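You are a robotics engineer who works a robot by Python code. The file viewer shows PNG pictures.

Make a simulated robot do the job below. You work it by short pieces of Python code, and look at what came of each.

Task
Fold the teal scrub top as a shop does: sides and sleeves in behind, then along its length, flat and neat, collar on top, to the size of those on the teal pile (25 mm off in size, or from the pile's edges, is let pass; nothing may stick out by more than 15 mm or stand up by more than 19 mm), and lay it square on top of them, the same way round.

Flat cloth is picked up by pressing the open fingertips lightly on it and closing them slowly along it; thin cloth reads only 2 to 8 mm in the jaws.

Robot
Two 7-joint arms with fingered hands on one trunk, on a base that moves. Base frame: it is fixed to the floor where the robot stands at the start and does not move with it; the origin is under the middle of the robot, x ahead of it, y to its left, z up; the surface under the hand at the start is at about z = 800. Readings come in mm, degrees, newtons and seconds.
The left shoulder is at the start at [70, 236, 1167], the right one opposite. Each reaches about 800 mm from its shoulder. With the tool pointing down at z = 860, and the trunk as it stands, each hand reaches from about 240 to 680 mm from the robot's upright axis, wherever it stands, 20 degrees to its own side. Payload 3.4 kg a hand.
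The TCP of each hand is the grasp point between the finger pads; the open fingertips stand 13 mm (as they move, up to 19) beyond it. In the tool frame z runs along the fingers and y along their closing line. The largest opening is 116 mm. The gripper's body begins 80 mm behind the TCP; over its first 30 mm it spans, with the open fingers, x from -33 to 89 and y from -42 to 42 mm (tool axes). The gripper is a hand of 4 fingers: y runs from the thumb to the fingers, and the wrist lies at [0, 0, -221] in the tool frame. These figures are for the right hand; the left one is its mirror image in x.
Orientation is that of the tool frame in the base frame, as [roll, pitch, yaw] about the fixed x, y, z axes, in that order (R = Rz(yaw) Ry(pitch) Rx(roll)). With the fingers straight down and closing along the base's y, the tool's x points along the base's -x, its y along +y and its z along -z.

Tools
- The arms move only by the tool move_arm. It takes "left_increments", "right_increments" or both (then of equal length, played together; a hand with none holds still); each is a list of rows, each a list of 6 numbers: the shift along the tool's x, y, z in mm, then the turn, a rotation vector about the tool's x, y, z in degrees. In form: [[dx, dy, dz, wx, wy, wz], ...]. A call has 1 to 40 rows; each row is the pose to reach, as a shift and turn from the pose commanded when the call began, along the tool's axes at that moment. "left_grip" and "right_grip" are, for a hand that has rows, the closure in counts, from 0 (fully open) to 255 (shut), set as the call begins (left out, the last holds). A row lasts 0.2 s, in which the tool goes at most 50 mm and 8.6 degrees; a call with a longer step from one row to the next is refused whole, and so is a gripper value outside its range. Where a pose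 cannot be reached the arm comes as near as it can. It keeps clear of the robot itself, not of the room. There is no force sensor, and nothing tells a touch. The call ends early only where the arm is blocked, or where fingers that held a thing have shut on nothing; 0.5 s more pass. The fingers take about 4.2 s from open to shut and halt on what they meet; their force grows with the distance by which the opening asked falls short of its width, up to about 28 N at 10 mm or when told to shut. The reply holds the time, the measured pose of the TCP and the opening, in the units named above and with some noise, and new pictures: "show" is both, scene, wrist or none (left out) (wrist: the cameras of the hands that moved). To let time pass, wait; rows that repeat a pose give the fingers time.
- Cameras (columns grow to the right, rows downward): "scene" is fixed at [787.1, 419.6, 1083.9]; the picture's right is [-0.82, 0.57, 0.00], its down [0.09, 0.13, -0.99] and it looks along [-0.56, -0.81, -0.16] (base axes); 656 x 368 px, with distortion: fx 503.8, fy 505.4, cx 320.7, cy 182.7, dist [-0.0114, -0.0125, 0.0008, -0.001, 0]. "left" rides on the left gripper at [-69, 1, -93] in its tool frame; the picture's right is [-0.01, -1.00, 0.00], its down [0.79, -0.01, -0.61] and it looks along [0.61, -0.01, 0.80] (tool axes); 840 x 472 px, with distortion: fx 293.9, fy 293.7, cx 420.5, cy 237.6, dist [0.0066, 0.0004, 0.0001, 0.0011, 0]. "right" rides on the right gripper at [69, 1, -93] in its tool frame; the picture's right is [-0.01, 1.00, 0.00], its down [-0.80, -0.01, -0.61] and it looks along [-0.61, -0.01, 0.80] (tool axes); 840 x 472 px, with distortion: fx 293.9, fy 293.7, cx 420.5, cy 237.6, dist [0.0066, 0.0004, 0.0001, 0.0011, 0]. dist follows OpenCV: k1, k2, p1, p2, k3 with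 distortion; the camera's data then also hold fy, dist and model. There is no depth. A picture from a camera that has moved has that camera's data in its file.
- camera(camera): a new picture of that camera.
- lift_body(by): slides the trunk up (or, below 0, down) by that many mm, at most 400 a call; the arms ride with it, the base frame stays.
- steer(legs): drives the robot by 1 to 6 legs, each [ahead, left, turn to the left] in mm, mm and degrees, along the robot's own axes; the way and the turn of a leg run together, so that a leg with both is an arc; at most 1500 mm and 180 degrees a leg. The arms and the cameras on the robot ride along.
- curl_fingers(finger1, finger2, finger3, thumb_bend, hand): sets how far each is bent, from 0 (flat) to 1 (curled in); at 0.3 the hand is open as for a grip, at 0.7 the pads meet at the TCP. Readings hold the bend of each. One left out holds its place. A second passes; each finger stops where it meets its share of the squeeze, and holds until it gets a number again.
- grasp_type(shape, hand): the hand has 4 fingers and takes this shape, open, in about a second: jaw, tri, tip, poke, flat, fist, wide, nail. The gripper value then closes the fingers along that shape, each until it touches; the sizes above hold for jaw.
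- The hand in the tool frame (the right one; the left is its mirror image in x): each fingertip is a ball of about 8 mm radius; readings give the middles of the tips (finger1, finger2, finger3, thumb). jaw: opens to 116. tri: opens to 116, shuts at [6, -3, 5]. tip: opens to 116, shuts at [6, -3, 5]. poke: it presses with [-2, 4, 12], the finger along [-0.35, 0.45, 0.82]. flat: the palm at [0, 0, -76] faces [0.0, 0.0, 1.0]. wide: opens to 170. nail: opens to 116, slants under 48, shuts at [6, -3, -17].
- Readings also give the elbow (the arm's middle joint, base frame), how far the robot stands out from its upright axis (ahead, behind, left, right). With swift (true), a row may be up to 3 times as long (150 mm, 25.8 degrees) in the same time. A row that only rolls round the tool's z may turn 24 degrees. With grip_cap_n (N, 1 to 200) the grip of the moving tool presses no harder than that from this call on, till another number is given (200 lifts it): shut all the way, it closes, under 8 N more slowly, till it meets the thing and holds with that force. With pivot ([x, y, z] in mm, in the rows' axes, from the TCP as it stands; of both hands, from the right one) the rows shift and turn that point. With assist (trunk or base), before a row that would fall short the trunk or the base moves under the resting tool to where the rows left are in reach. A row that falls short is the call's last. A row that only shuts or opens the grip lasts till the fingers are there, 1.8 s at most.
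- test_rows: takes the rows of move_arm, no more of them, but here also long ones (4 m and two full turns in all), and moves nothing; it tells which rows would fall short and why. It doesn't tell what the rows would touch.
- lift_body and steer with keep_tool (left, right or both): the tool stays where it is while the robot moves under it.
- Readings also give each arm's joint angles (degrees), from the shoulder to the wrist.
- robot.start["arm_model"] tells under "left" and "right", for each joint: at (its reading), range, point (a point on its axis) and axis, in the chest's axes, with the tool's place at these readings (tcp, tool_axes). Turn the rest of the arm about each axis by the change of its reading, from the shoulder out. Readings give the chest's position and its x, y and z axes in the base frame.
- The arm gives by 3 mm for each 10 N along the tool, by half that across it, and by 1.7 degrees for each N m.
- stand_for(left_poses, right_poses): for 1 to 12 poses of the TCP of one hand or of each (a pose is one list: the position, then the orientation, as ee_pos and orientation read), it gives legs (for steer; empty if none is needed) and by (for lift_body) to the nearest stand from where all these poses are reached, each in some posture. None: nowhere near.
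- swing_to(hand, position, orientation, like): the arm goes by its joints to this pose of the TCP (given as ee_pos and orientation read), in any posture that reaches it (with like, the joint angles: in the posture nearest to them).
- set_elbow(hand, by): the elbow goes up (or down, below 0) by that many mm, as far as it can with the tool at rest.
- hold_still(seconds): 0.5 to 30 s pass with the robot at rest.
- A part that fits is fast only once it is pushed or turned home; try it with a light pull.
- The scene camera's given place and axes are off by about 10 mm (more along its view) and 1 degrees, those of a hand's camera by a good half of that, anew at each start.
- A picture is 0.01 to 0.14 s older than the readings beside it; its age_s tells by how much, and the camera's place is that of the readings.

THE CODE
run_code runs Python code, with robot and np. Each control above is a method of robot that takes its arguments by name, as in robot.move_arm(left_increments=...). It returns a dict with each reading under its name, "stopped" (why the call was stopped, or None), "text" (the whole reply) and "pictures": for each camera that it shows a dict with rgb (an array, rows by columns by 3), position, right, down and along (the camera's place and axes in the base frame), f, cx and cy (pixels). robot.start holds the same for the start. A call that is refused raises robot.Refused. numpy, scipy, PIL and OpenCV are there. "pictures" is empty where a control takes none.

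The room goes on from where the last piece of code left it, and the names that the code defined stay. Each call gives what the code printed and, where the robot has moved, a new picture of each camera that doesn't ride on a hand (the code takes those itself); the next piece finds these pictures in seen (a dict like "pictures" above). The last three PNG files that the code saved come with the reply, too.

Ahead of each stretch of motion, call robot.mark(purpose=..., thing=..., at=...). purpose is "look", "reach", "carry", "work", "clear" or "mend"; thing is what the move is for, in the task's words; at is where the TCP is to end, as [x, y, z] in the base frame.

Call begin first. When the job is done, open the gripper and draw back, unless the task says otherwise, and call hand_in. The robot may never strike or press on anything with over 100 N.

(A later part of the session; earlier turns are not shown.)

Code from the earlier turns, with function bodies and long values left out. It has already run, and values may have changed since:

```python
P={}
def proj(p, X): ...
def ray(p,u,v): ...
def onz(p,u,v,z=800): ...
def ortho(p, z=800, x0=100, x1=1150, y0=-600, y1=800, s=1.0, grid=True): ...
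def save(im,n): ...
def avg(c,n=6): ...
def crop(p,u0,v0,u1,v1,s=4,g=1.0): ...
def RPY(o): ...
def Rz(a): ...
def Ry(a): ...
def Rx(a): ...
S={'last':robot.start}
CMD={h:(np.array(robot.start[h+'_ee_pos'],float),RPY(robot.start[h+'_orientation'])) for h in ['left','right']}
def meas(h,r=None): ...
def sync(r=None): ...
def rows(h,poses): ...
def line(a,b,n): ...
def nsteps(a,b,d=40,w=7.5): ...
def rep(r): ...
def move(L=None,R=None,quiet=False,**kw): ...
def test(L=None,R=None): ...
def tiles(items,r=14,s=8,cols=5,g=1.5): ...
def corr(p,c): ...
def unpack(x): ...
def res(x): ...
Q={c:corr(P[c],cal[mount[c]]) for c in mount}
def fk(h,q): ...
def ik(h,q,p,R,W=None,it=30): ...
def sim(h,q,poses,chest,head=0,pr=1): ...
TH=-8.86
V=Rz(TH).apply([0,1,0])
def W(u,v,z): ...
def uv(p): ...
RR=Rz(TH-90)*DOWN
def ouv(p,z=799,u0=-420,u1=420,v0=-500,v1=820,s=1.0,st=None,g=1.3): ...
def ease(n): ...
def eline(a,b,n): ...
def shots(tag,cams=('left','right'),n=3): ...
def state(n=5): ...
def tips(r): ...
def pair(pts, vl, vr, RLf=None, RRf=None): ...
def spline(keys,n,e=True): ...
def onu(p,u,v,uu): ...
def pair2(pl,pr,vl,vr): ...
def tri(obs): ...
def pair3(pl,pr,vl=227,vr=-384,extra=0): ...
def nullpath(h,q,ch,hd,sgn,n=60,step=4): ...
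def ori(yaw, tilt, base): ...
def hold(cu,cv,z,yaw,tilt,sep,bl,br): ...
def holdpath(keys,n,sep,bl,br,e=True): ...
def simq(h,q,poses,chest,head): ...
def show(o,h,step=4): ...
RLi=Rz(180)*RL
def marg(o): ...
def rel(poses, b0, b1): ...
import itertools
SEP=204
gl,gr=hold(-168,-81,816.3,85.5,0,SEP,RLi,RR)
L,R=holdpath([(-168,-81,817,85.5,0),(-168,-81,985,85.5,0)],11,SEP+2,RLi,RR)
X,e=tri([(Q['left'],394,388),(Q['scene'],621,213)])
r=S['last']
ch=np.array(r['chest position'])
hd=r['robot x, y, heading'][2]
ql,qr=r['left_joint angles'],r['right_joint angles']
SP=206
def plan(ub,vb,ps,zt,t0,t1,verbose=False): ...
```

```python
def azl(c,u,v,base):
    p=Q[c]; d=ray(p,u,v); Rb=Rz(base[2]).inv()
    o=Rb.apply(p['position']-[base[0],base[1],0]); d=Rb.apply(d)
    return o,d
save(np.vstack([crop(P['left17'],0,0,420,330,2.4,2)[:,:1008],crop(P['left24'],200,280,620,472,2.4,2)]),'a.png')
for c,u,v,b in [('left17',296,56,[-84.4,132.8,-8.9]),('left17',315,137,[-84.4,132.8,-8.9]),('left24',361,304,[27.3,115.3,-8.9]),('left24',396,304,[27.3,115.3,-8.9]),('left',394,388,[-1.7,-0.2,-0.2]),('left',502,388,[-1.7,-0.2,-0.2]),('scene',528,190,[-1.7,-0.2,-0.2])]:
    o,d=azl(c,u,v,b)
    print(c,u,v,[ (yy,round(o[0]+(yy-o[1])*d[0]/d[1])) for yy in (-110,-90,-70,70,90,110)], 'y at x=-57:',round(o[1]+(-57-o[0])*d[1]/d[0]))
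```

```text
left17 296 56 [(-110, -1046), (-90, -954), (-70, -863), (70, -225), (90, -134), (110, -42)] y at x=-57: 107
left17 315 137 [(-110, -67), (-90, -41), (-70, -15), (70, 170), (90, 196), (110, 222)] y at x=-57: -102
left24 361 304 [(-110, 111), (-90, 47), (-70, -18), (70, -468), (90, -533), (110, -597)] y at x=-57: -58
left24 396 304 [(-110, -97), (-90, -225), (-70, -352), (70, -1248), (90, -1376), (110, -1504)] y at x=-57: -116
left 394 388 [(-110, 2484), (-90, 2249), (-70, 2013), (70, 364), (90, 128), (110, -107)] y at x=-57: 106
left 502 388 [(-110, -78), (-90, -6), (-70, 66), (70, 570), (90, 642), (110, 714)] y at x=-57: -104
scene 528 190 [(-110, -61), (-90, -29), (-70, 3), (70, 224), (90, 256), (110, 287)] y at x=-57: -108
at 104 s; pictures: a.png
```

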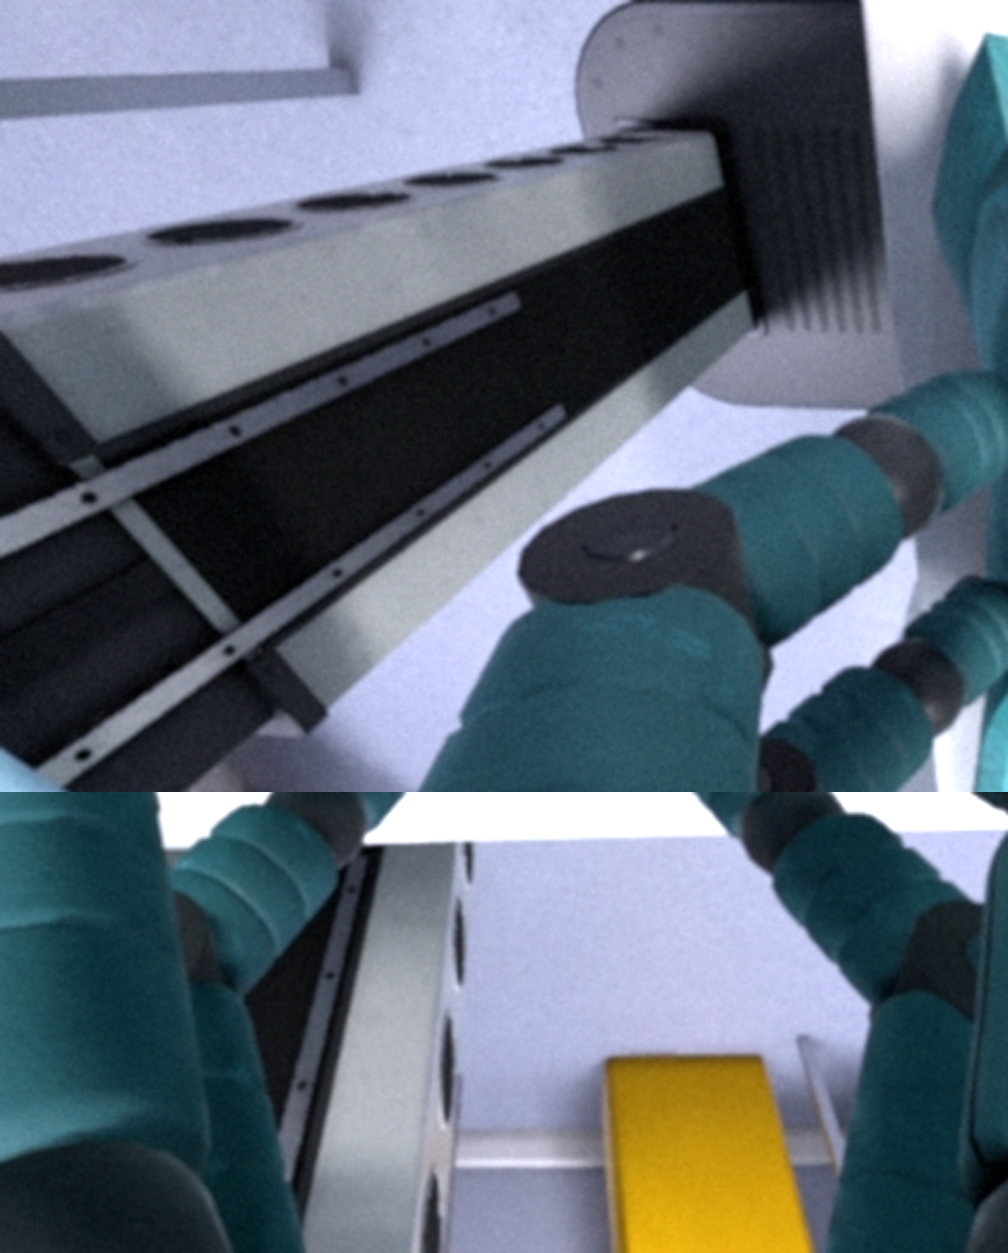

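```python
plan(-425,228,14,1340,60,25,True)
r=robot.lift_body(by=143); sync(r); rep(r)
L,R=holdpath([(-168,-81,uv(CMD['left'][0])[2],85.5,0),(-168,-81,1200,85.5,0)],5,SP,RLi,RR)
r=move(L,R,quiet=True); tips(r); print(r['time'],r['left_joint angles'],r['right_joint angles'])
shots('28',('left','right','scene'),n=1)
save(crop(P['scene28'],180,0,520,368,2.8,1.6),'a.png')
```

```text
[ 178.64456452  214.35869148 1214.51279989]
l [-271.  -73. 1151.] q [ 91. -17. -85.  88. -89.  95.  11.] err 0 elb [-218.  226. 1347.]
l [-250.  -12. 1212.] q [ 96. -10. -78.  94. -83. 106.  -2.] err 0 elb [-208.  260. 1376.]
l [-158.  121. 1215.] q [ 98.  13. -82. 110. -92. 112. -43.] err 0 elb [-201.  371. 1384.]
l [ -19.  225. 1215.] q [  99.   38.  -88.  112. -113.   93.  -92.] err 0 elb [-239.  480. 1377.]
l [ 128.  289. 1215.] q [  94.   43.  -89.   88. -115.   63. -136.] err 0 elb [-251.  501. 1357.]
l [ 208.  313. 1215.] q [  91.   34.  -85.   60. -101.   51. -168.] err 0 elb [-227.  463. 1345.]
l [ 246.  618. 1215.] q [  89.   38.  -85.   66. -105.   45. -164.] err 0 elb [-225.  671. 1339.]
l [ 303.  615. 1156.] q [  80.   26.  -85.   45. -103.   25. -172.] err 0 elb [-191.  626. 1300.]
l [ 158.  622. 1078.] q [  77.   53.  -93.   89. -124.   34. -144.] err 0 elb [-290.  714. 1299.]
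l [ 41. 627. 957.] q [  66.   64.  -98.  100. -137.   31. -134.] err 0 elb [-345.  732. 1276.]
l [-44. 630. 870.] q [  59.   65. -103.   99. -139.   31. -133.] err 0 elb [-360.  731. 1261.]
l [-57. 631. 856.] q [  58.   64. -104.   98. -138.   31. -134.] err 0 elb [-360.  730. 1257.]
r [ -65.  -89. 1151.] q [  71.   43.  -61.  102.   80. -108.  -32.] err 0 elb [-261. -306. 1285.]
r [ -54.  -73. 1212.] q [  76.   41.  -56.   98.   85. -110.  -19.] err 0 elb [-250. -298. 1303.]
r [ -18.  -31. 1215.] q [ 72.  39. -54. 102.  76. -97.  12.] err 0 elb [-250. -293. 1289.]
r [  34.   26. 1215.] q [ 74.  28. -60. 100.  54. -92.  45.] err 0 elb [-224. -246. 1284.]
r [ 103.   85. 1215.] q [ 79.   7. -68.  75.  35. -90.  64.] err 0 elb [-198. -147. 1300.]
r [ 149.  116. 1215.] q [ 85. -11. -70.  44.  30. -83.  67.] err 0 elb [-207.  -60. 1326.]
r [ 237.  412. 1215.] q [ 83.  -8. -73.  50.  26. -83.  72.] err 0 elb [ -62.  146. 1317.]
r [ 294.  409. 1156.] q [ 79. -17. -80.  26.  16. -61.  77.] err 0 elb [ -88.  181. 1296.]
r [ 149.  416. 1078.] q [ 67.  -4. -82.  68.  18. -88.  88.] err 0 elb [ -71.  124. 1240.]
r [ 32. 421. 957.] q [ 53.  -7. -89.  72.  16. -89.  99.] err 0 elb [-108.  126. 1180.]
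r [-53. 425. 870.] q [ 43. -10. -91.  65.  17. -83. 102.] err 0 elb [-148.  135. 1147.]
r [-67. 425. 856.] q [ 41. -11. -92.  63.  18. -82. 102.] err 0 elb [-155.  137. 1143.]
(-425, 228, 14, 1340, 60, 25) [0, 0, 0, 0] L [71.  5. 43. 30. 25.  3.  0.] R [85.  6. 55. 24. 79.  3. 70.] Lelb 732
t 106.4 stopped None base [27.3, 115.3, -8.9] chest [29.9, 111.9, 1338.6] out [520.0, 260.0, 300.0, 480.0]
  left [266.8, -97.6, 1127.2] [180.0, -0.2, 166.9] open 6.1 elbow [366.0, 192.0, 1335.0] q [88.9, -17.0, -87.4, 89.1, -91.1, 92.7, 11.7] cmd-meas [0. 0. 0.]
  right [466.3, -145.6, 1127.0] [179.9, 0.0, 166.9] open 1.7 elbow [235.0, -331.0, 1275.0] q [69.2, 44.3, -62.4, 103.3, 78.0, -105.3, -31.9] cmd-meas [0. 0. 0.]
    left uv [-271.6  -72.8 1200.5] cmd [-270.7  -72.9 1200. ] tipz [1196.1 1196.2 1196.5 1197.8] tips [[9.4, 4.4], [7.3, 4.2], [-10.7, 4.0], [-7.8, 2.8]] open 6.1 [0.69, 0.71, 0.68, 0.68]
    right uv [ -65.9  -88.9 1200.7] cmd [ -65.3  -89.1 1200. ] tipz [1195.7 1195.2 1195.  1196. ] tips [[11.1, 5.0], [9.9, 5.4], [-8.0, 5.7], [-7.9, 4.8]] open 1.7 [0.68, 0.69, 0.7, 0.69]
108.1 [99.7, -17.2, -81.5, 87.4, -81.4, 95.8, 10.8] [88.3, 45.1, -73.4, 100.7, 91.6, -105.6, -29.7]
at 108 s; pictures: scene, hands.png, a.png
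```

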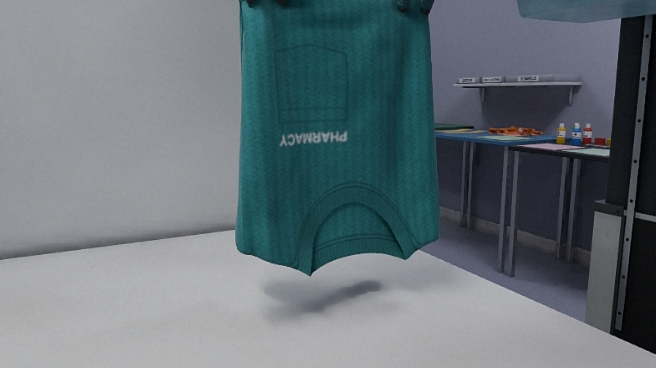

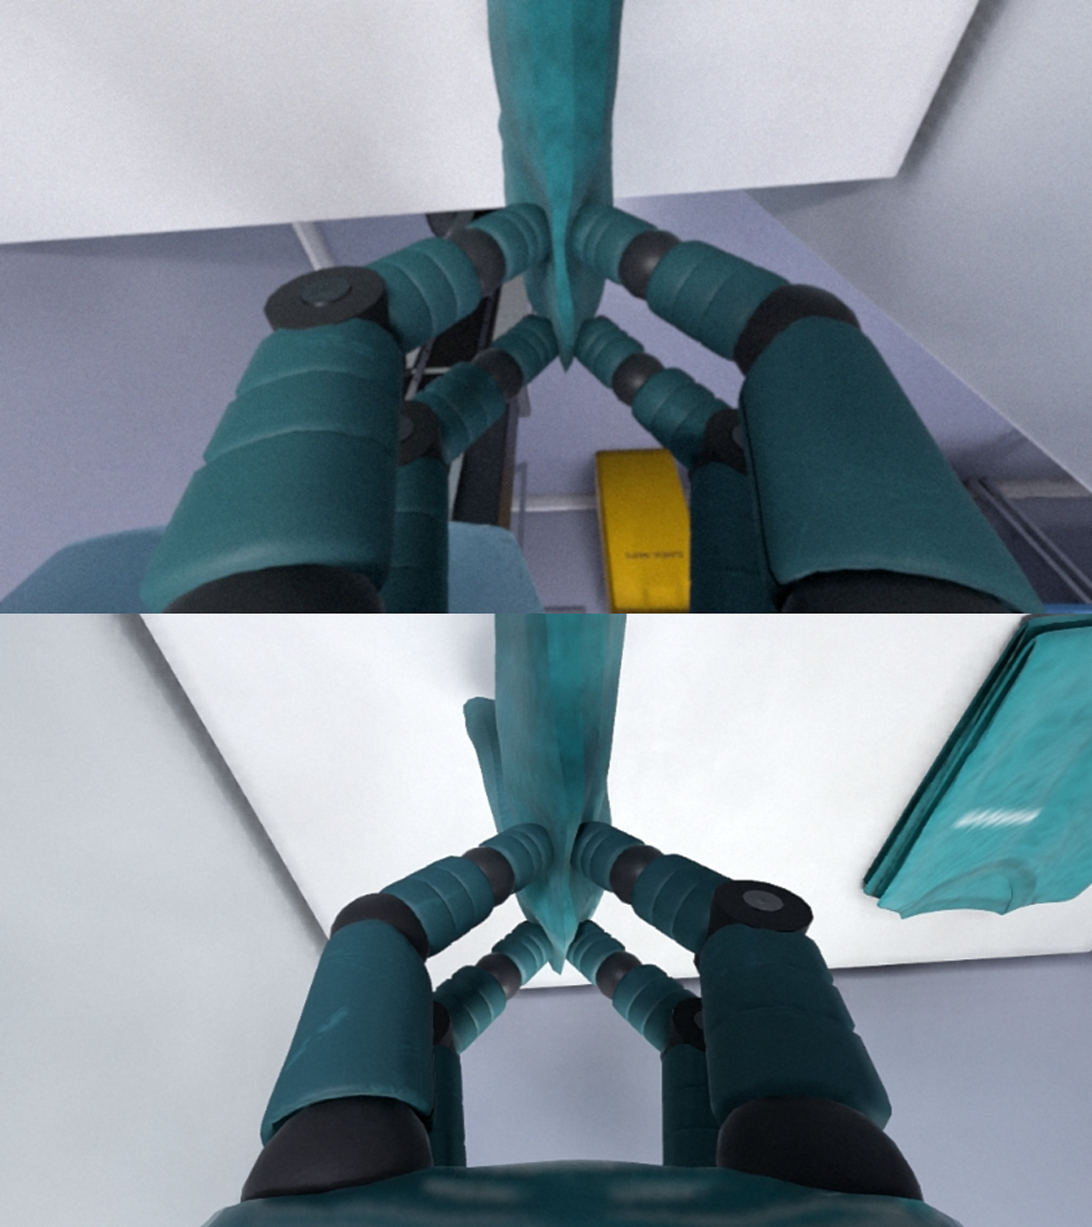

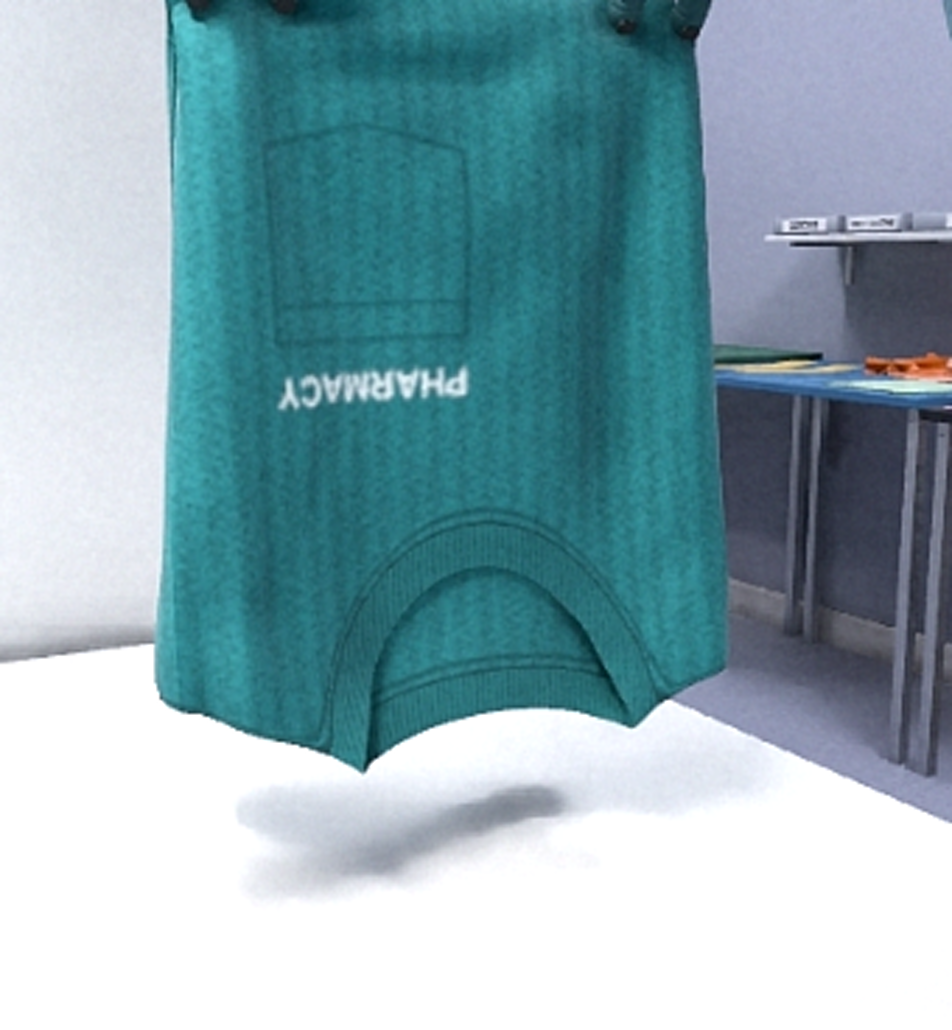

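```python
for u_,v_ in [(293,222),(305,222),(312,266),(330,266),(745,193),(1092,490)]: print(uv(onz(Q['left28'],u_/1.3,v_/1.3,0)).round())
def onv(p,u,v,vv):
    d=ray(p,u,v); o=uv(p['position']); t=(vv-o[1])/(d@V); return uv(p['position']+t*d)
for n,u_,v_ in [('pt far',310,276),('pt near',408,260),('neck',362,253),('sh far',237,249),('sh near',439,238)]: print(n,onv(Q['scene28'],u_,v_,-70).round())
robot.mark(purpose="carry",thing="folded teal scrub top to the teal pile",at=W(-57,631,856).tolist())
r=S['last']; ch=np.array(r['chest position']); hd=r['robot x, y, heading'][2]
L,R=holdpath([(-168,-81,1200,85.5,0),(-135,-15,1214,64,8),(20,120,1218,22,26),(165,205,1218,-16.6,42)],24,SP,RLi,RR)
print(test(L,R)['text'][:400])
```

```text
[-713.  894.    0.]
[-716.  851.    0.]
[-896.  908.    0.]
[-901.  838.    0.]
[-728. -701.    0.]
[-2831. -3267.     0.]
pt far [-115.  -70.  838.]
pt near [-276.  -70.  835.]
neck [-196.  -70.  858.]
sh far [-15. -70. 890.]
sh near [-333.  -70.  861.]
every row is in reach
left fingertips at the last pose, as now bent (base frame): [[785.0, 180.0, 1225.0], [800.0, 215.0, 1223.0], [788.0, 221.0, 1211.0], [772.0, 186.0, 1213.0]]
right fingertips at the last pose, as now bent (base frame): [[715.0, 29.0, 1222.0], [698.0, -5.0, 1221.0], [686.0, 1.0, 1209.0], [701.0, 34.0, 1210.0]]
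at 109 s; pictures: scene
```

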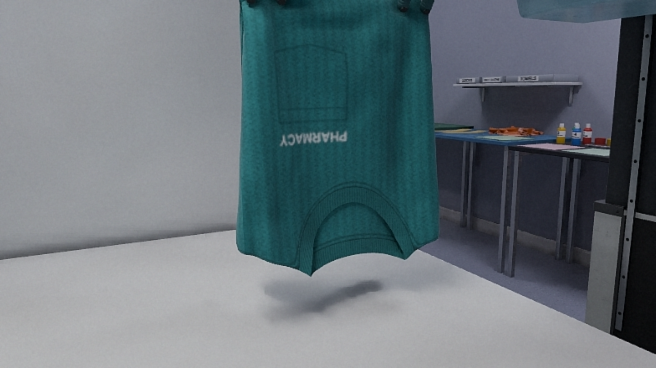

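```python
r=move(L,R,quiet=True); tips(r); print(r['time'],r['left_joint angles'],r['right_joint angles'])
shots('29',('left','right','scene'),n=1)
```

```text
left uv [ 195.1  301.9 1221. ] cmd [ 194.4  303.7 1218. ] tipz [1224.  1222.8 1212.4 1214.7] tips [[9.4, 4.4], [7.3, 4.2], [-10.0, 2.6], [-7.4, 1.8]] open 6.8 [0.69, 0.71, 0.69, 0.68]
    right uv [ 136.6  106.3 1217.5] cmd [ 135.6  106.3 1218. ] tipz [1219.8 1220.2 1210.9 1210.2] tips [[9.4, 5.3], [9.9, 5.4], [-5.6, 3.9], [-6.8, 3.6]] open 2.3 [0.68, 0.69, 0.71, 0.72]
114.9 [96.8, 34.5, -92.8, 64.0, -96.5, 52.3, -163.6] [91.4, -4.1, -82.7, 52.9, 46.2, -84.1, 73.4]
at 115 s; pictures: scene, hands.png
```

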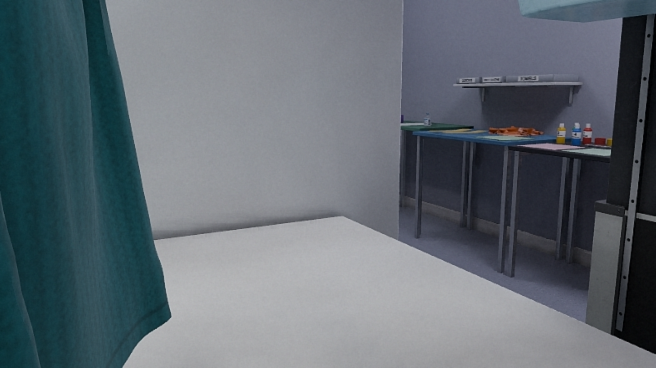

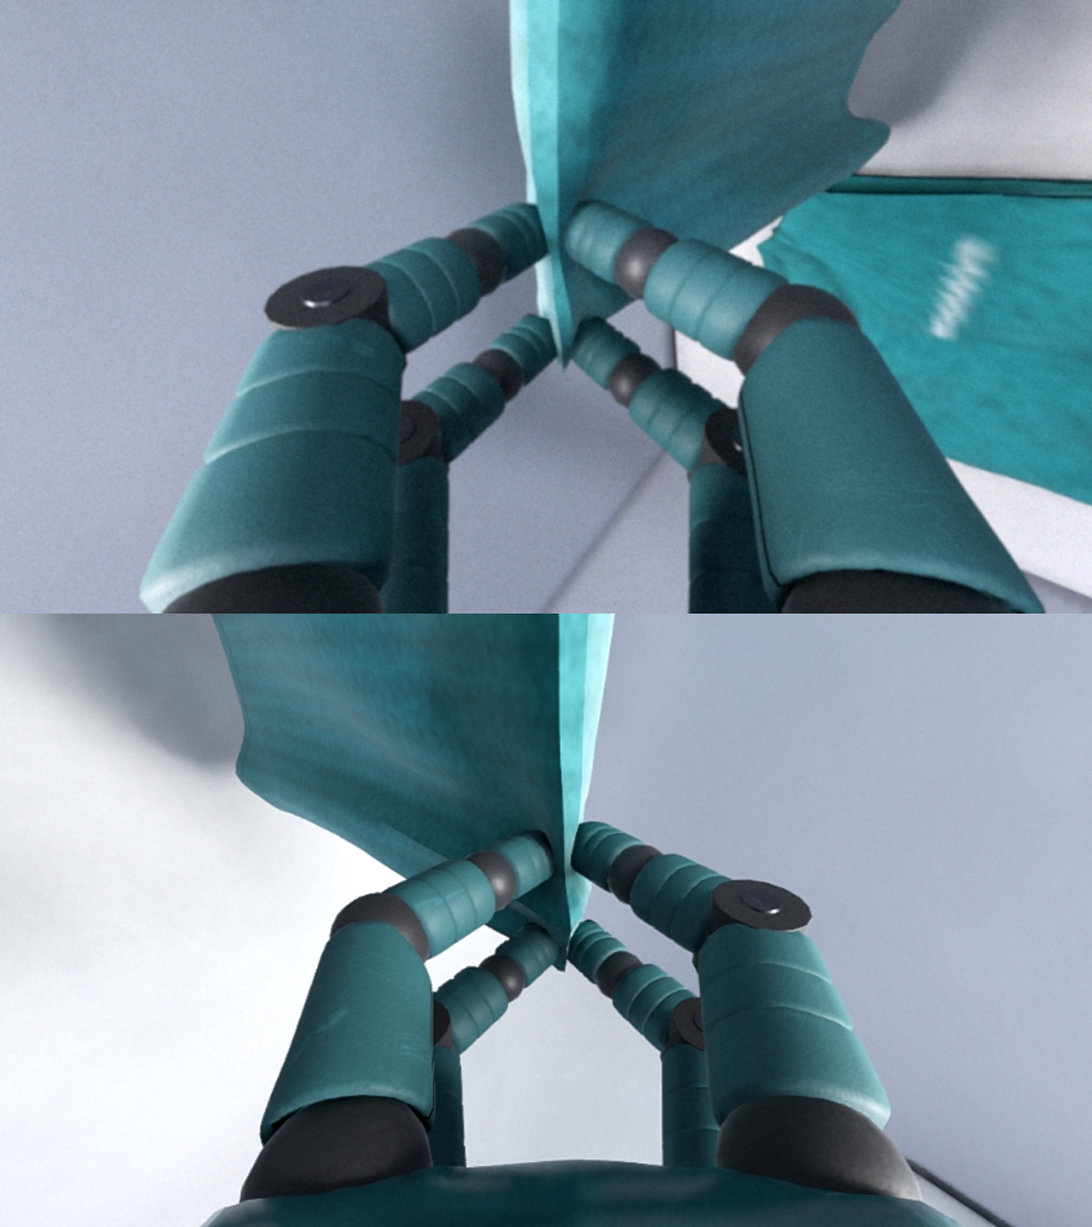

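```python
r=S['last']; rep(r); tips(r)
shots('30',('left','right','scene'),n=2)
print('scene camera place in left picture',np.round(proj(Q['left30'],P['scene']['position'])),uv(P['scene']['position']).round())
print('base uv',uv([*r['robot x, y, heading'][:2],0]).round(),r['robot x, y, heading'])
save(ouv(Q['left30'],827,-150,330,330,720,2),'a.png')
```

```text
t 114.9 stopped None base [27.3, 115.3, -8.9] chest [31.8, 114.9, 1340.5] out [760.0, 260.0, 430.0, 290.0]
  left [784.4, 201.1, 1221.0] [137.9, 0.0, 64.6] open 6.8 elbow [389.0, 430.0, 1368.0] q [96.8, 34.5, -92.8, 64.0, -96.5, 52.3, -163.6] cmd-meas [-0.4  1.9 -3. ]
  right [696.4, 16.9, 1217.5] [137.8, 0.2, 64.3] open 2.3 elbow [334.0, -124.0, 1351.0] q [91.4, -4.1, -82.7, 52.9, 46.2, -84.1, 73.4] cmd-meas [-1.   0.1  0.5]
    left uv [ 195.1  301.9 1221. ] cmd [ 194.4  303.7 1218. ] tipz [1224.  1222.8 1212.4 1214.7] tips [[9.4, 4.4], [7.3, 4.2], [-10.0, 2.6], [-7.4, 1.8]] open 6.8 [0.69, 0.71, 0.69, 0.68]
    right uv [ 136.6  106.3 1217.5] cmd [ 135.6  106.3 1218. ] tipz [1219.8 1220.2 1210.9 1210.2] tips [[9.4, 5.3], [9.9, 5.4], [-5.6, 3.9], [-6.8, 3.6]] open 2.3 [0.68, 0.69, 0.71, 0.72]
scene camera place in left picture [607. 393.] [ 164.  518. 1084.]
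base uv [-540.  100.    0.] [27.3, 115.3, -8.9]
at 116 s; pictures: hands.png, a.png
```

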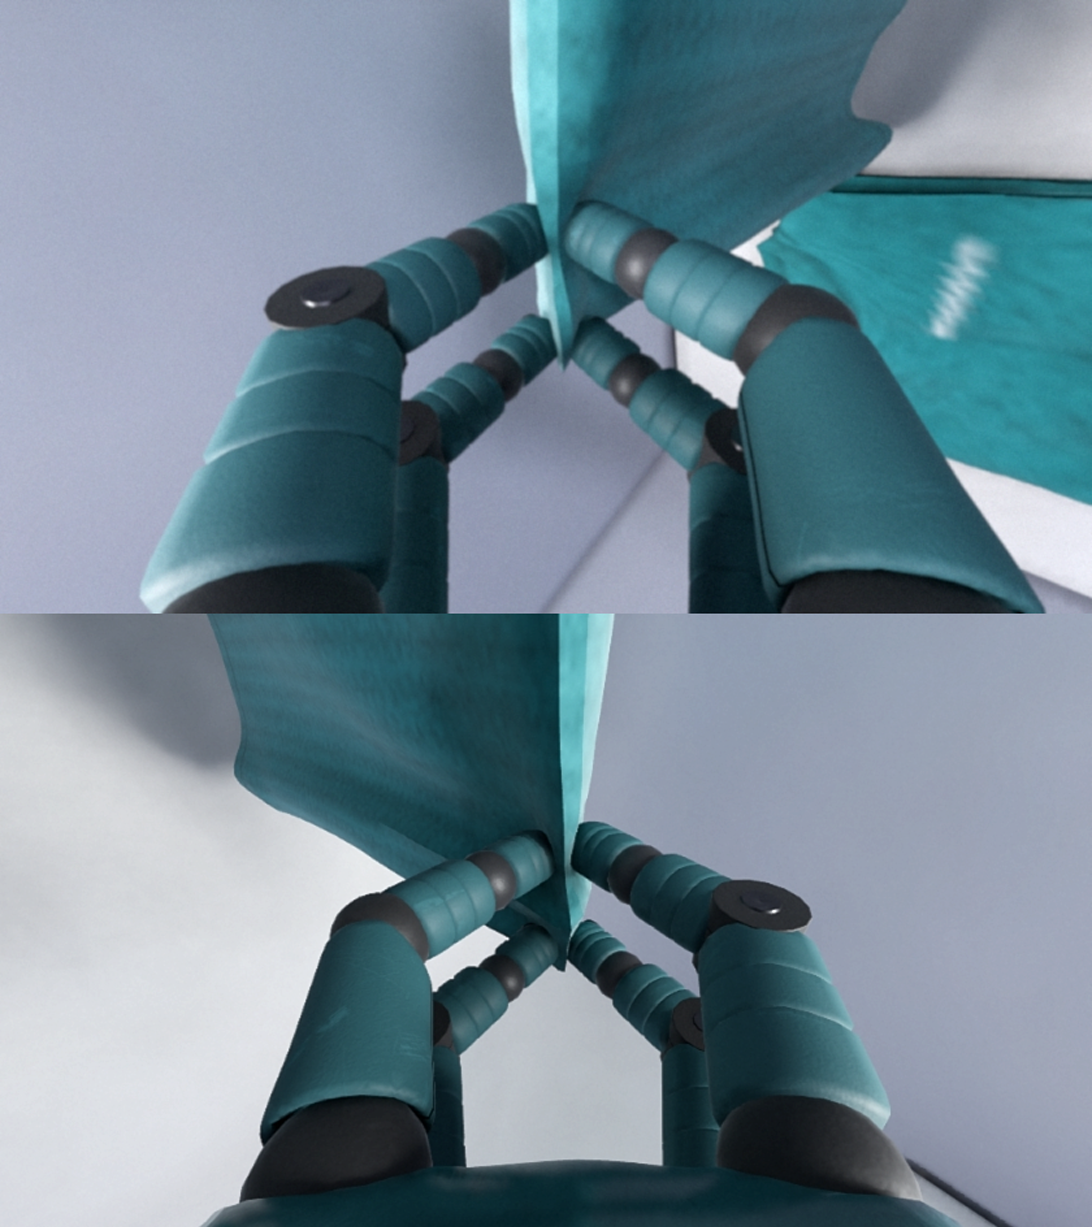

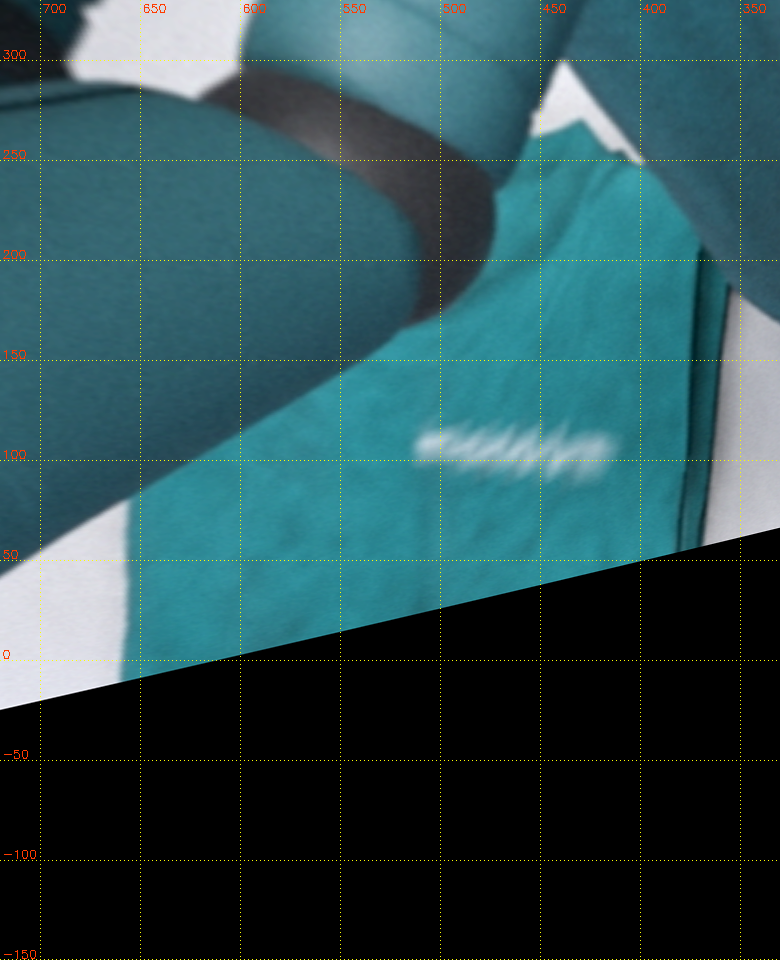

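```python
Xc=Q['scene']['position']; hits=[]
for k,p in Q.items():
    if np.linalg.norm(p['position']-Xc)<40: continue
    a,b=proj(p,Xc)
    if -30<a<870 and -30<b<500: hits.append((k,int(a),int(b))); print(k,int(a),int(b),round(np.linalg.norm(p['position']-Xc)))
its=[('cam',k,a,b) for k,a,b in hits if k in P]
if its: save(tiles(its,r=45,s=3,cols=4,g=1.3),'a.png')
```

```text
left2 165 0 315
left29 617 391 335
left30 617 391 335
at 116 s; pictures: a.png
```

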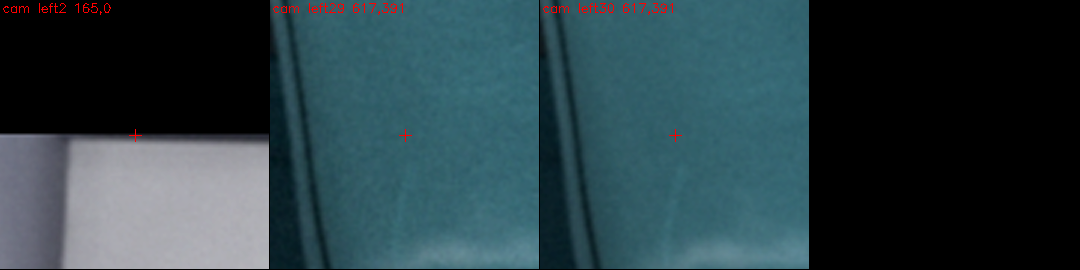

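```python
robot.mark(purpose="carry",thing="folded teal scrub top to the teal pile",at=W(-57,631,856).tolist())
r=robot.steer(legs=[[125,111,14]]); sync(r); rep(r); tips(r); print(r['text'][:120])
ch=np.array(r['chest position']); hd=r['robot x, y, heading'][2]
print('base',uv(ch).round(),hd-TH,'left elbow',uv(r['left_elbow']).round())
shots('31',('left','right','scene'),n=1)
save(np.hstack([ouv(Q['left31'],827,-150,400,330,760,1.5),ouv(Q['right31'],827,-150,400,300,730,1.5)]),'a.png')
```

```text
t 118.5 stopped None base [154.7, 220.4, 5.3] chest [158.8, 224.4, 1340.6] out [760.0, 260.0, 430.0, 290.0]
  left [867.4, 492.6, 1220.8] [137.6, 0.0, 78.4] open 6.8 elbow [428.0, 619.0, 1367.0] q [96.6, 34.7, -92.7, 64.1, -96.4, 52.0, -164.1] cmd-meas [0. 0. 0.]
  right [827.6, 292.2, 1217.9] [137.8, 0.1, 78.4] open 2.3 elbow [510.0, 68.0, 1351.0] q [91.4, -4.2, -82.7, 52.6, 46.2, -84.1, 73.4] cmd-meas [0. 0. 0.]
    left uv [ 232.2  602.7 1220.8] cmd [ 232.2  602.7 1220.8] tipz [1223.9 1222.6 1212.1 1214.5] tips [[9.4, 4.4], [7.3, 4.2], [-10.0, 2.6], [-7.4, 1.8]] open 6.8 [0.69, 0.71, 0.69, 0.68]
    right uv [ 223.8  398.5 1217.9] cmd [ 223.8  398.5 1217.9] tipz [1220.3 1220.6 1211.3 1210.6] tips [[9.4, 5.3], [9.9, 5.4], [-5.6, 3.9], [-6.8, 3.6]] open 2.3 [0.68, 0.69, 0.71, 0.72]
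time: 118.5
left_ee_pos: [867.4, 492.6, 1220.8]
left_orientation: [137.6, 0.0, 78.4]
left_opening: 6.8
left_shape: jaw
l
base [-427.  229. 1341.] 14.16 left elbow [-221.  660. 1367.]
at 119 s; pictures: scene, hands.png, a.png
```

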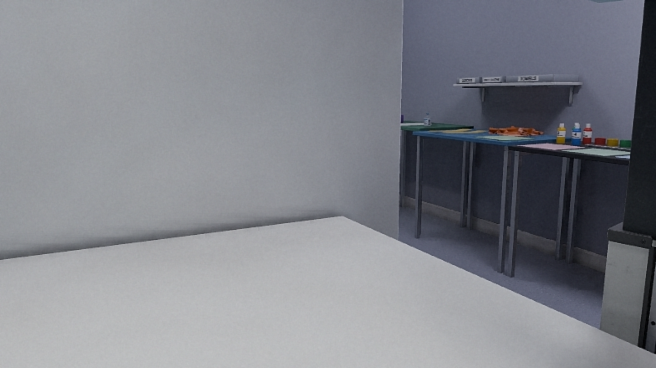

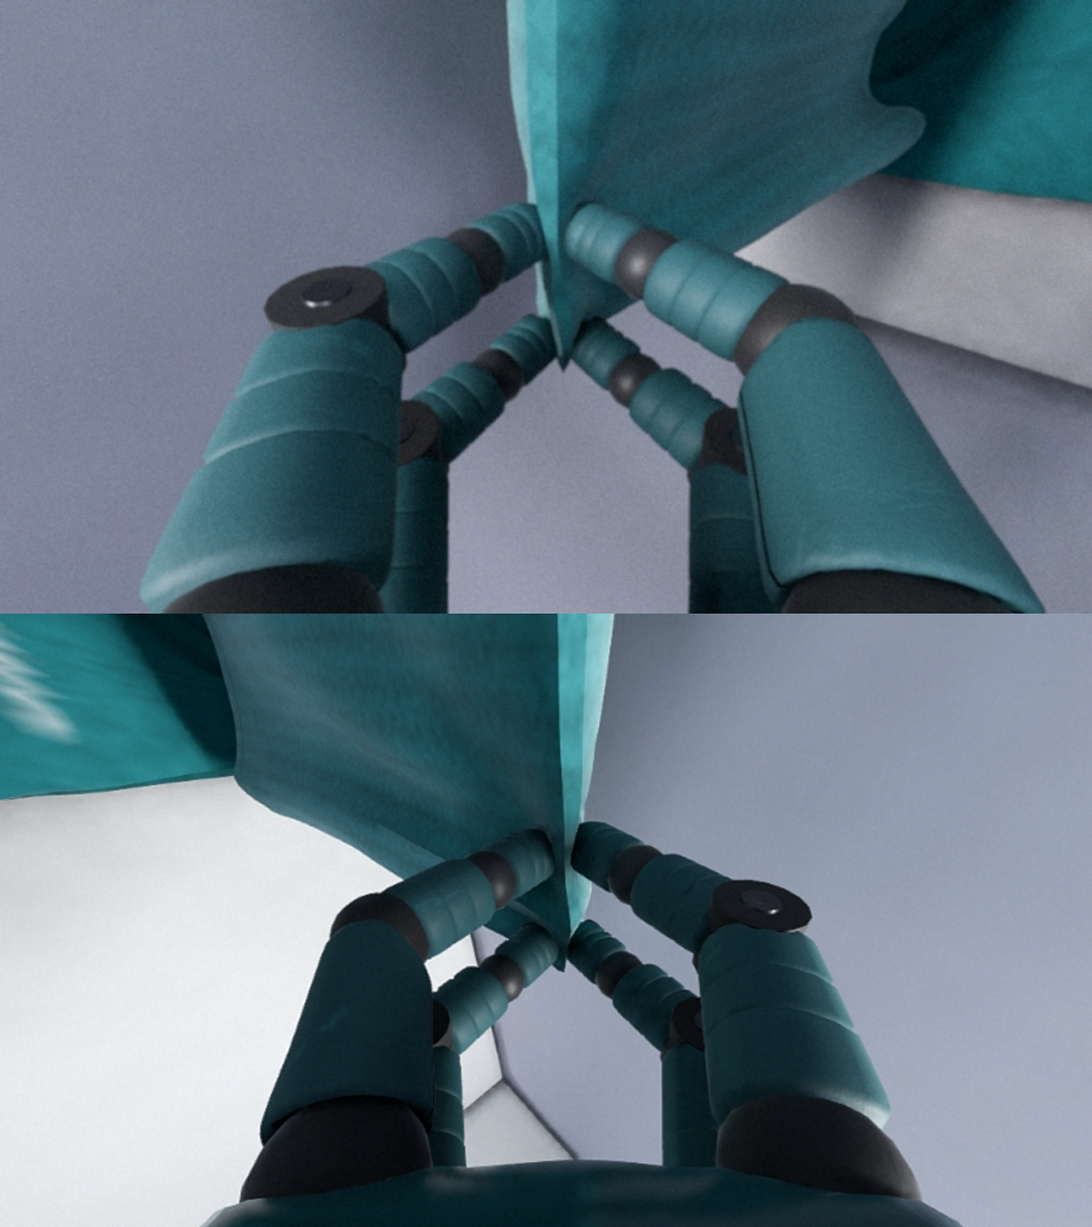

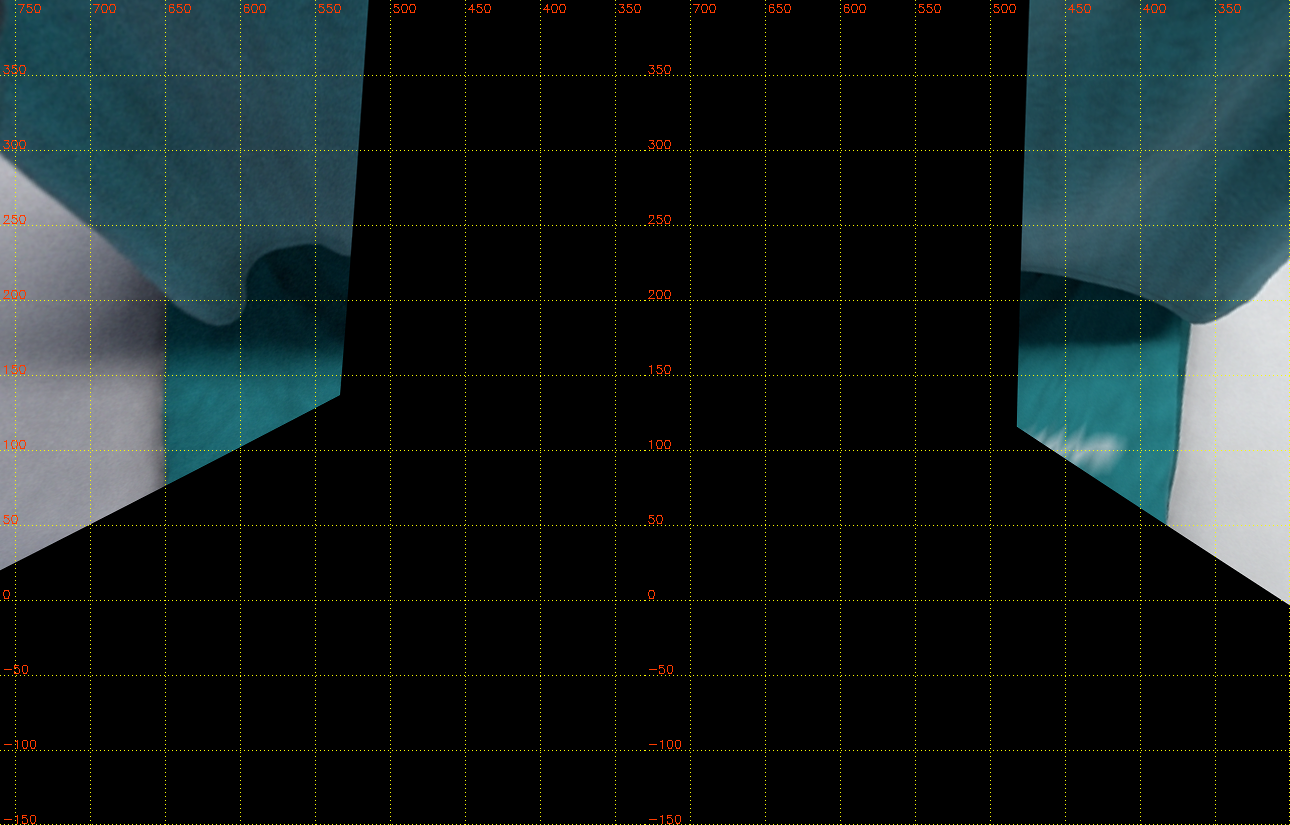

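```python
def cl(u): return 531-0.047*(u+80)
def K(u,z,t): return (u,cl(u),z,-2.6,t)
k1=[(228,500.6,1219.3,-2.4,42.3),K(290,1205,58),K(314,1175,65),K(308,1146,64),K(285,1132,61),K(235,1120,56),K(190,1092,52)]
k2=[K(190,1092,52),K(80,992,42),K(0,915,33),K(-40,877,28)]
L,R=holdpath(k1,20,205,RLi,RR); L2,R2=holdpath(k2,14,205,RLi,RR)
print(test(L+L2,R+R2)['text'][:500])
show(simq('left',r['left_joint angles'],L+L2,ch,hd),'l',3); show(simq('right',r['right_joint angles'],R+R2,ch,hd),'r',3)
```

```text
left hand would fall short: row 9, 10 (row 9: joint 7 at its end (1 is at the shoulder); short by 15.0 mm and 1.0 degrees; another posture of the arm reaches the last pose; with assist the robot looks for a place from which the rows are in reach)
right hand would fall short: row 9, 10 (row 9: the arm would meet the robot's body; short by 7.0 mm and 1.0 degrees; another posture of the arm reaches the last pose; with assist the robot looks for a place from which the rows are in reach)
left fingert
l [ 240.  605. 1219.] q [  95.   33.  -93.   62.  -97.   50. -165.] err 0 elb [-215.  657. 1363.]
l [ 270.  613. 1214.] q [  92.   31.  -92.   56.  -98.   40. -167.] err 0 elb [-207.  649. 1349.]
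l [ 303.  616. 1200.] q [  87.   26.  -90.   47.  -99.   27. -171.] err 0 elb [-194.  631. 1326.]
l [ 315.  615. 1153.] q [  82.   22.  -96.   39.  -90.   15. -172.] err 0 elb [-184.  612. 1304.]
l [ 275.  617. 1128.] q [  87.   31. -106.   57. -107.   16. -153.] err 0 elb [-209.  650. 1320.]
l [ 231.  619. 1116.] q [  89.   40. -107.   71. -117.   22. -143.] err 0 elb [-239.  681. 1328.]
l [ 201.  620. 1097.] q [  88.   45. -107.   79. -121.   24. -139.] err 0 elb [-257.  696. 1325.]
l [ 171.  622. 1071.] q [  86.   49. -107.   84. -126.   25. -135.] err 0 elb [-274.  707. 1319.]
l [ 118.  624. 1023.] q [  82.   55. -109.   92. -132.   27. -131.] err 0 elb [-300.  720. 1308.]
l [ 57. 627. 966.] q [  78.   60. -111.   97. -137.   28. -128.] err 0 elb [-324.  729. 1296.]
l [  2. 630. 913.] q [  73.   62. -114.   99. -139.   28. -127.] err 0 elb [-338.  732. 1286.]
l [-35. 632. 877.] q [  70.   62. -116.   99. -140.   28. -127.] err 0 elb [-343.  731. 1278.]
l [-35. 632. 877.] q [  70.   62. -116.   99. -140.   28. -127.] err 0 elb [-343.  731. 1278.]
r [ 231.  400. 1219.] q [ 91.  -5. -84.  50.  45. -82.  73.] err 0 elb [ -55.  134. 1350.]
r [ 260.  408. 1214.] q [ 90.  -9. -87.  42.  39. -74.  74.] err 0 elb [ -64.  152. 1343.]
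r [ 293.  411. 1200.] q [ 87. -15. -92.  30.  32. -64.  78.] err 0 elb [ -79.  175. 1327.]
r [ 306.  410. 1153.] q [ 80. -23. -97.  12.  26. -52.  82.] err 12 elb [-107.  204. 1297.]
r [ 265.  412. 1128.] q [ 80. -12. -96.  39.  27. -66.  88.] err 0 elb [ -74.  161. 1295.]
r [ 221.  414. 1116.] q [ 80.  -7. -96.  54.  29. -75.  91.] err 0 elb [ -63.  140. 1294.]
r [ 192.  416. 1097.] q [ 79.  -5. -96.  60.  29. -79.  93.] err 0 elb [ -61.  134. 1286.]
r [ 162.  417. 1071.] q [ 76.  -5. -96.  64.  29. -81.  97.] err 0 elb [ -63.  131. 1274.]
r [ 109.  420. 1023.] q [ 71.  -5. -98.  69.  29. -84. 101.] err 0 elb [ -71.  131. 1251.]
r [ 48. 422. 966.] q [  65.   -7. -100.   70.   29.  -84.  106.] err 0 elb [ -86.  136. 1223.]
r [ -7. 425. 913.] q [  58.  -10. -102.   68.   30.  -83.  108.] err 0 elb [-106.  142. 1197.]
r [-45. 427. 877.] q [  53.  -12. -103.   65.   31.  -80.  109.] err 0 elb [-123.  147. 1180.]
r [-45. 427. 877.] q [  53.  -12. -103.   65.   31.  -80.  109.] err 0 elb [-123.  147. 1180.]
at 120 s; pictures: scene
```

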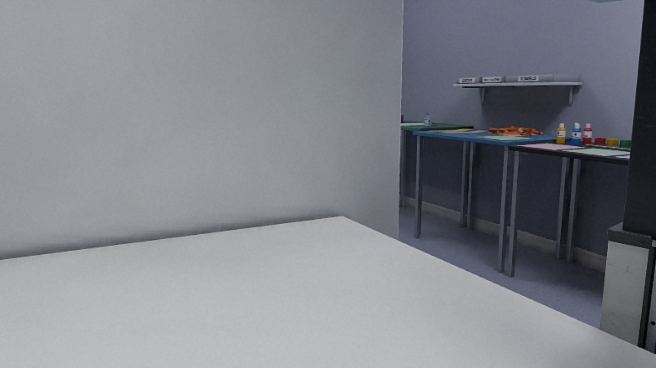

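```python
for um,tm in [(304,64),(298,62),(294,60),(290,58)]:
    k1=[(228,500.6,1219.3,-2.4,42.3),K(um-20,1205,tm-7),K(um,1175,tm),K(um-5,1146,tm),K(um-25,1132,tm-2),K(228,1118,55),K(185,1088,51)]
    k2=[K(185,1088,51),K(80,992,42),K(0,915,33),K(-38,879,28)]
    L,R=holdpath(k1,20,205,RLi,RR); L2,R2=holdpath(k2,14,205,RLi,RR)
    t=test(L+L2,R+R2)['text']; print(um,tm,t[:330].replace('\n',' | '))
    if t.startswith('every'): break
```

```text
304 64 every row is in reach | left fingertips at the last pose, as now bent (base frame): [[616.0, 541.0, 880.0], [621.0, 579.0, 878.0], [606.0, 582.0, 871.0], [600.0, 544.0, 874.0]] | right fingertips at the last pose, as now bent (base frame): [[583.0, 377.0, 879.0], [576.0, 340.0, 879.0], [562.0, 343.0, 873.0], [568.0, 379.0, 872.0]]
at 120 s; pictures: scene
```

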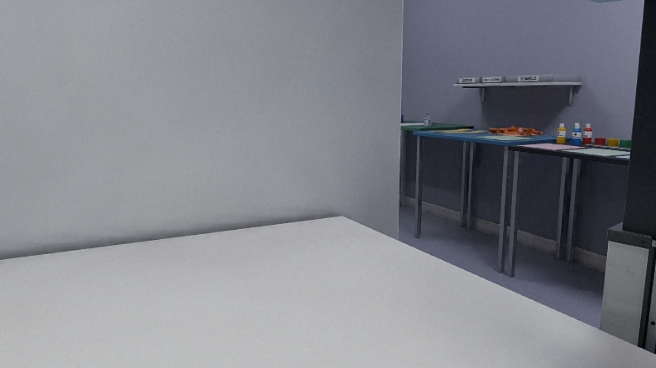

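```python
r=move(L,R,quiet=True); tips(r); print(r['time'],r['left_joint angles'],r['right_joint angles'],uv(r['left_elbow']).round())
shots('32',('left','right'),n=2)
save(np.hstack([ouv(Q['left32'],827,-50,350,480,760,2),ouv(Q['right32'],827,-50,350,280,560,2)]),'a.png')
```

```text
left uv [ 189.   621.5 1087.8] cmd [ 189.6  620.9 1088. ] tipz [1092.3 1090.8 1078.4 1082.4] tips [[9.4, 4.4], [7.3, 4.2], [-10.0, 2.6], [-5.2, 2.2]] open 7.2 [0.69, 0.71, 0.69, 0.68]
    right uv [ 179.6  416.2 1088. ] cmd [ 180.4  416.2 1088. ] tipz [1093.  1092.4 1081.3 1080. ] tips [[10.5, 4.9], [9.9, 5.4], [-6.4, 2.8], [-7.5, 3.4]] open 2.9 [0.68, 0.68, 0.71, 0.74]
124.9 [79.3, 48.3, -94.2, 81.7, -123.6, 30.3, -143.9] [78.4, -4.6, -96.0, 62.7, 29.9, -80.3, 94.6] [-273.  700. 1301.]
at 126 s; pictures: scene, hands.png, a.png
```

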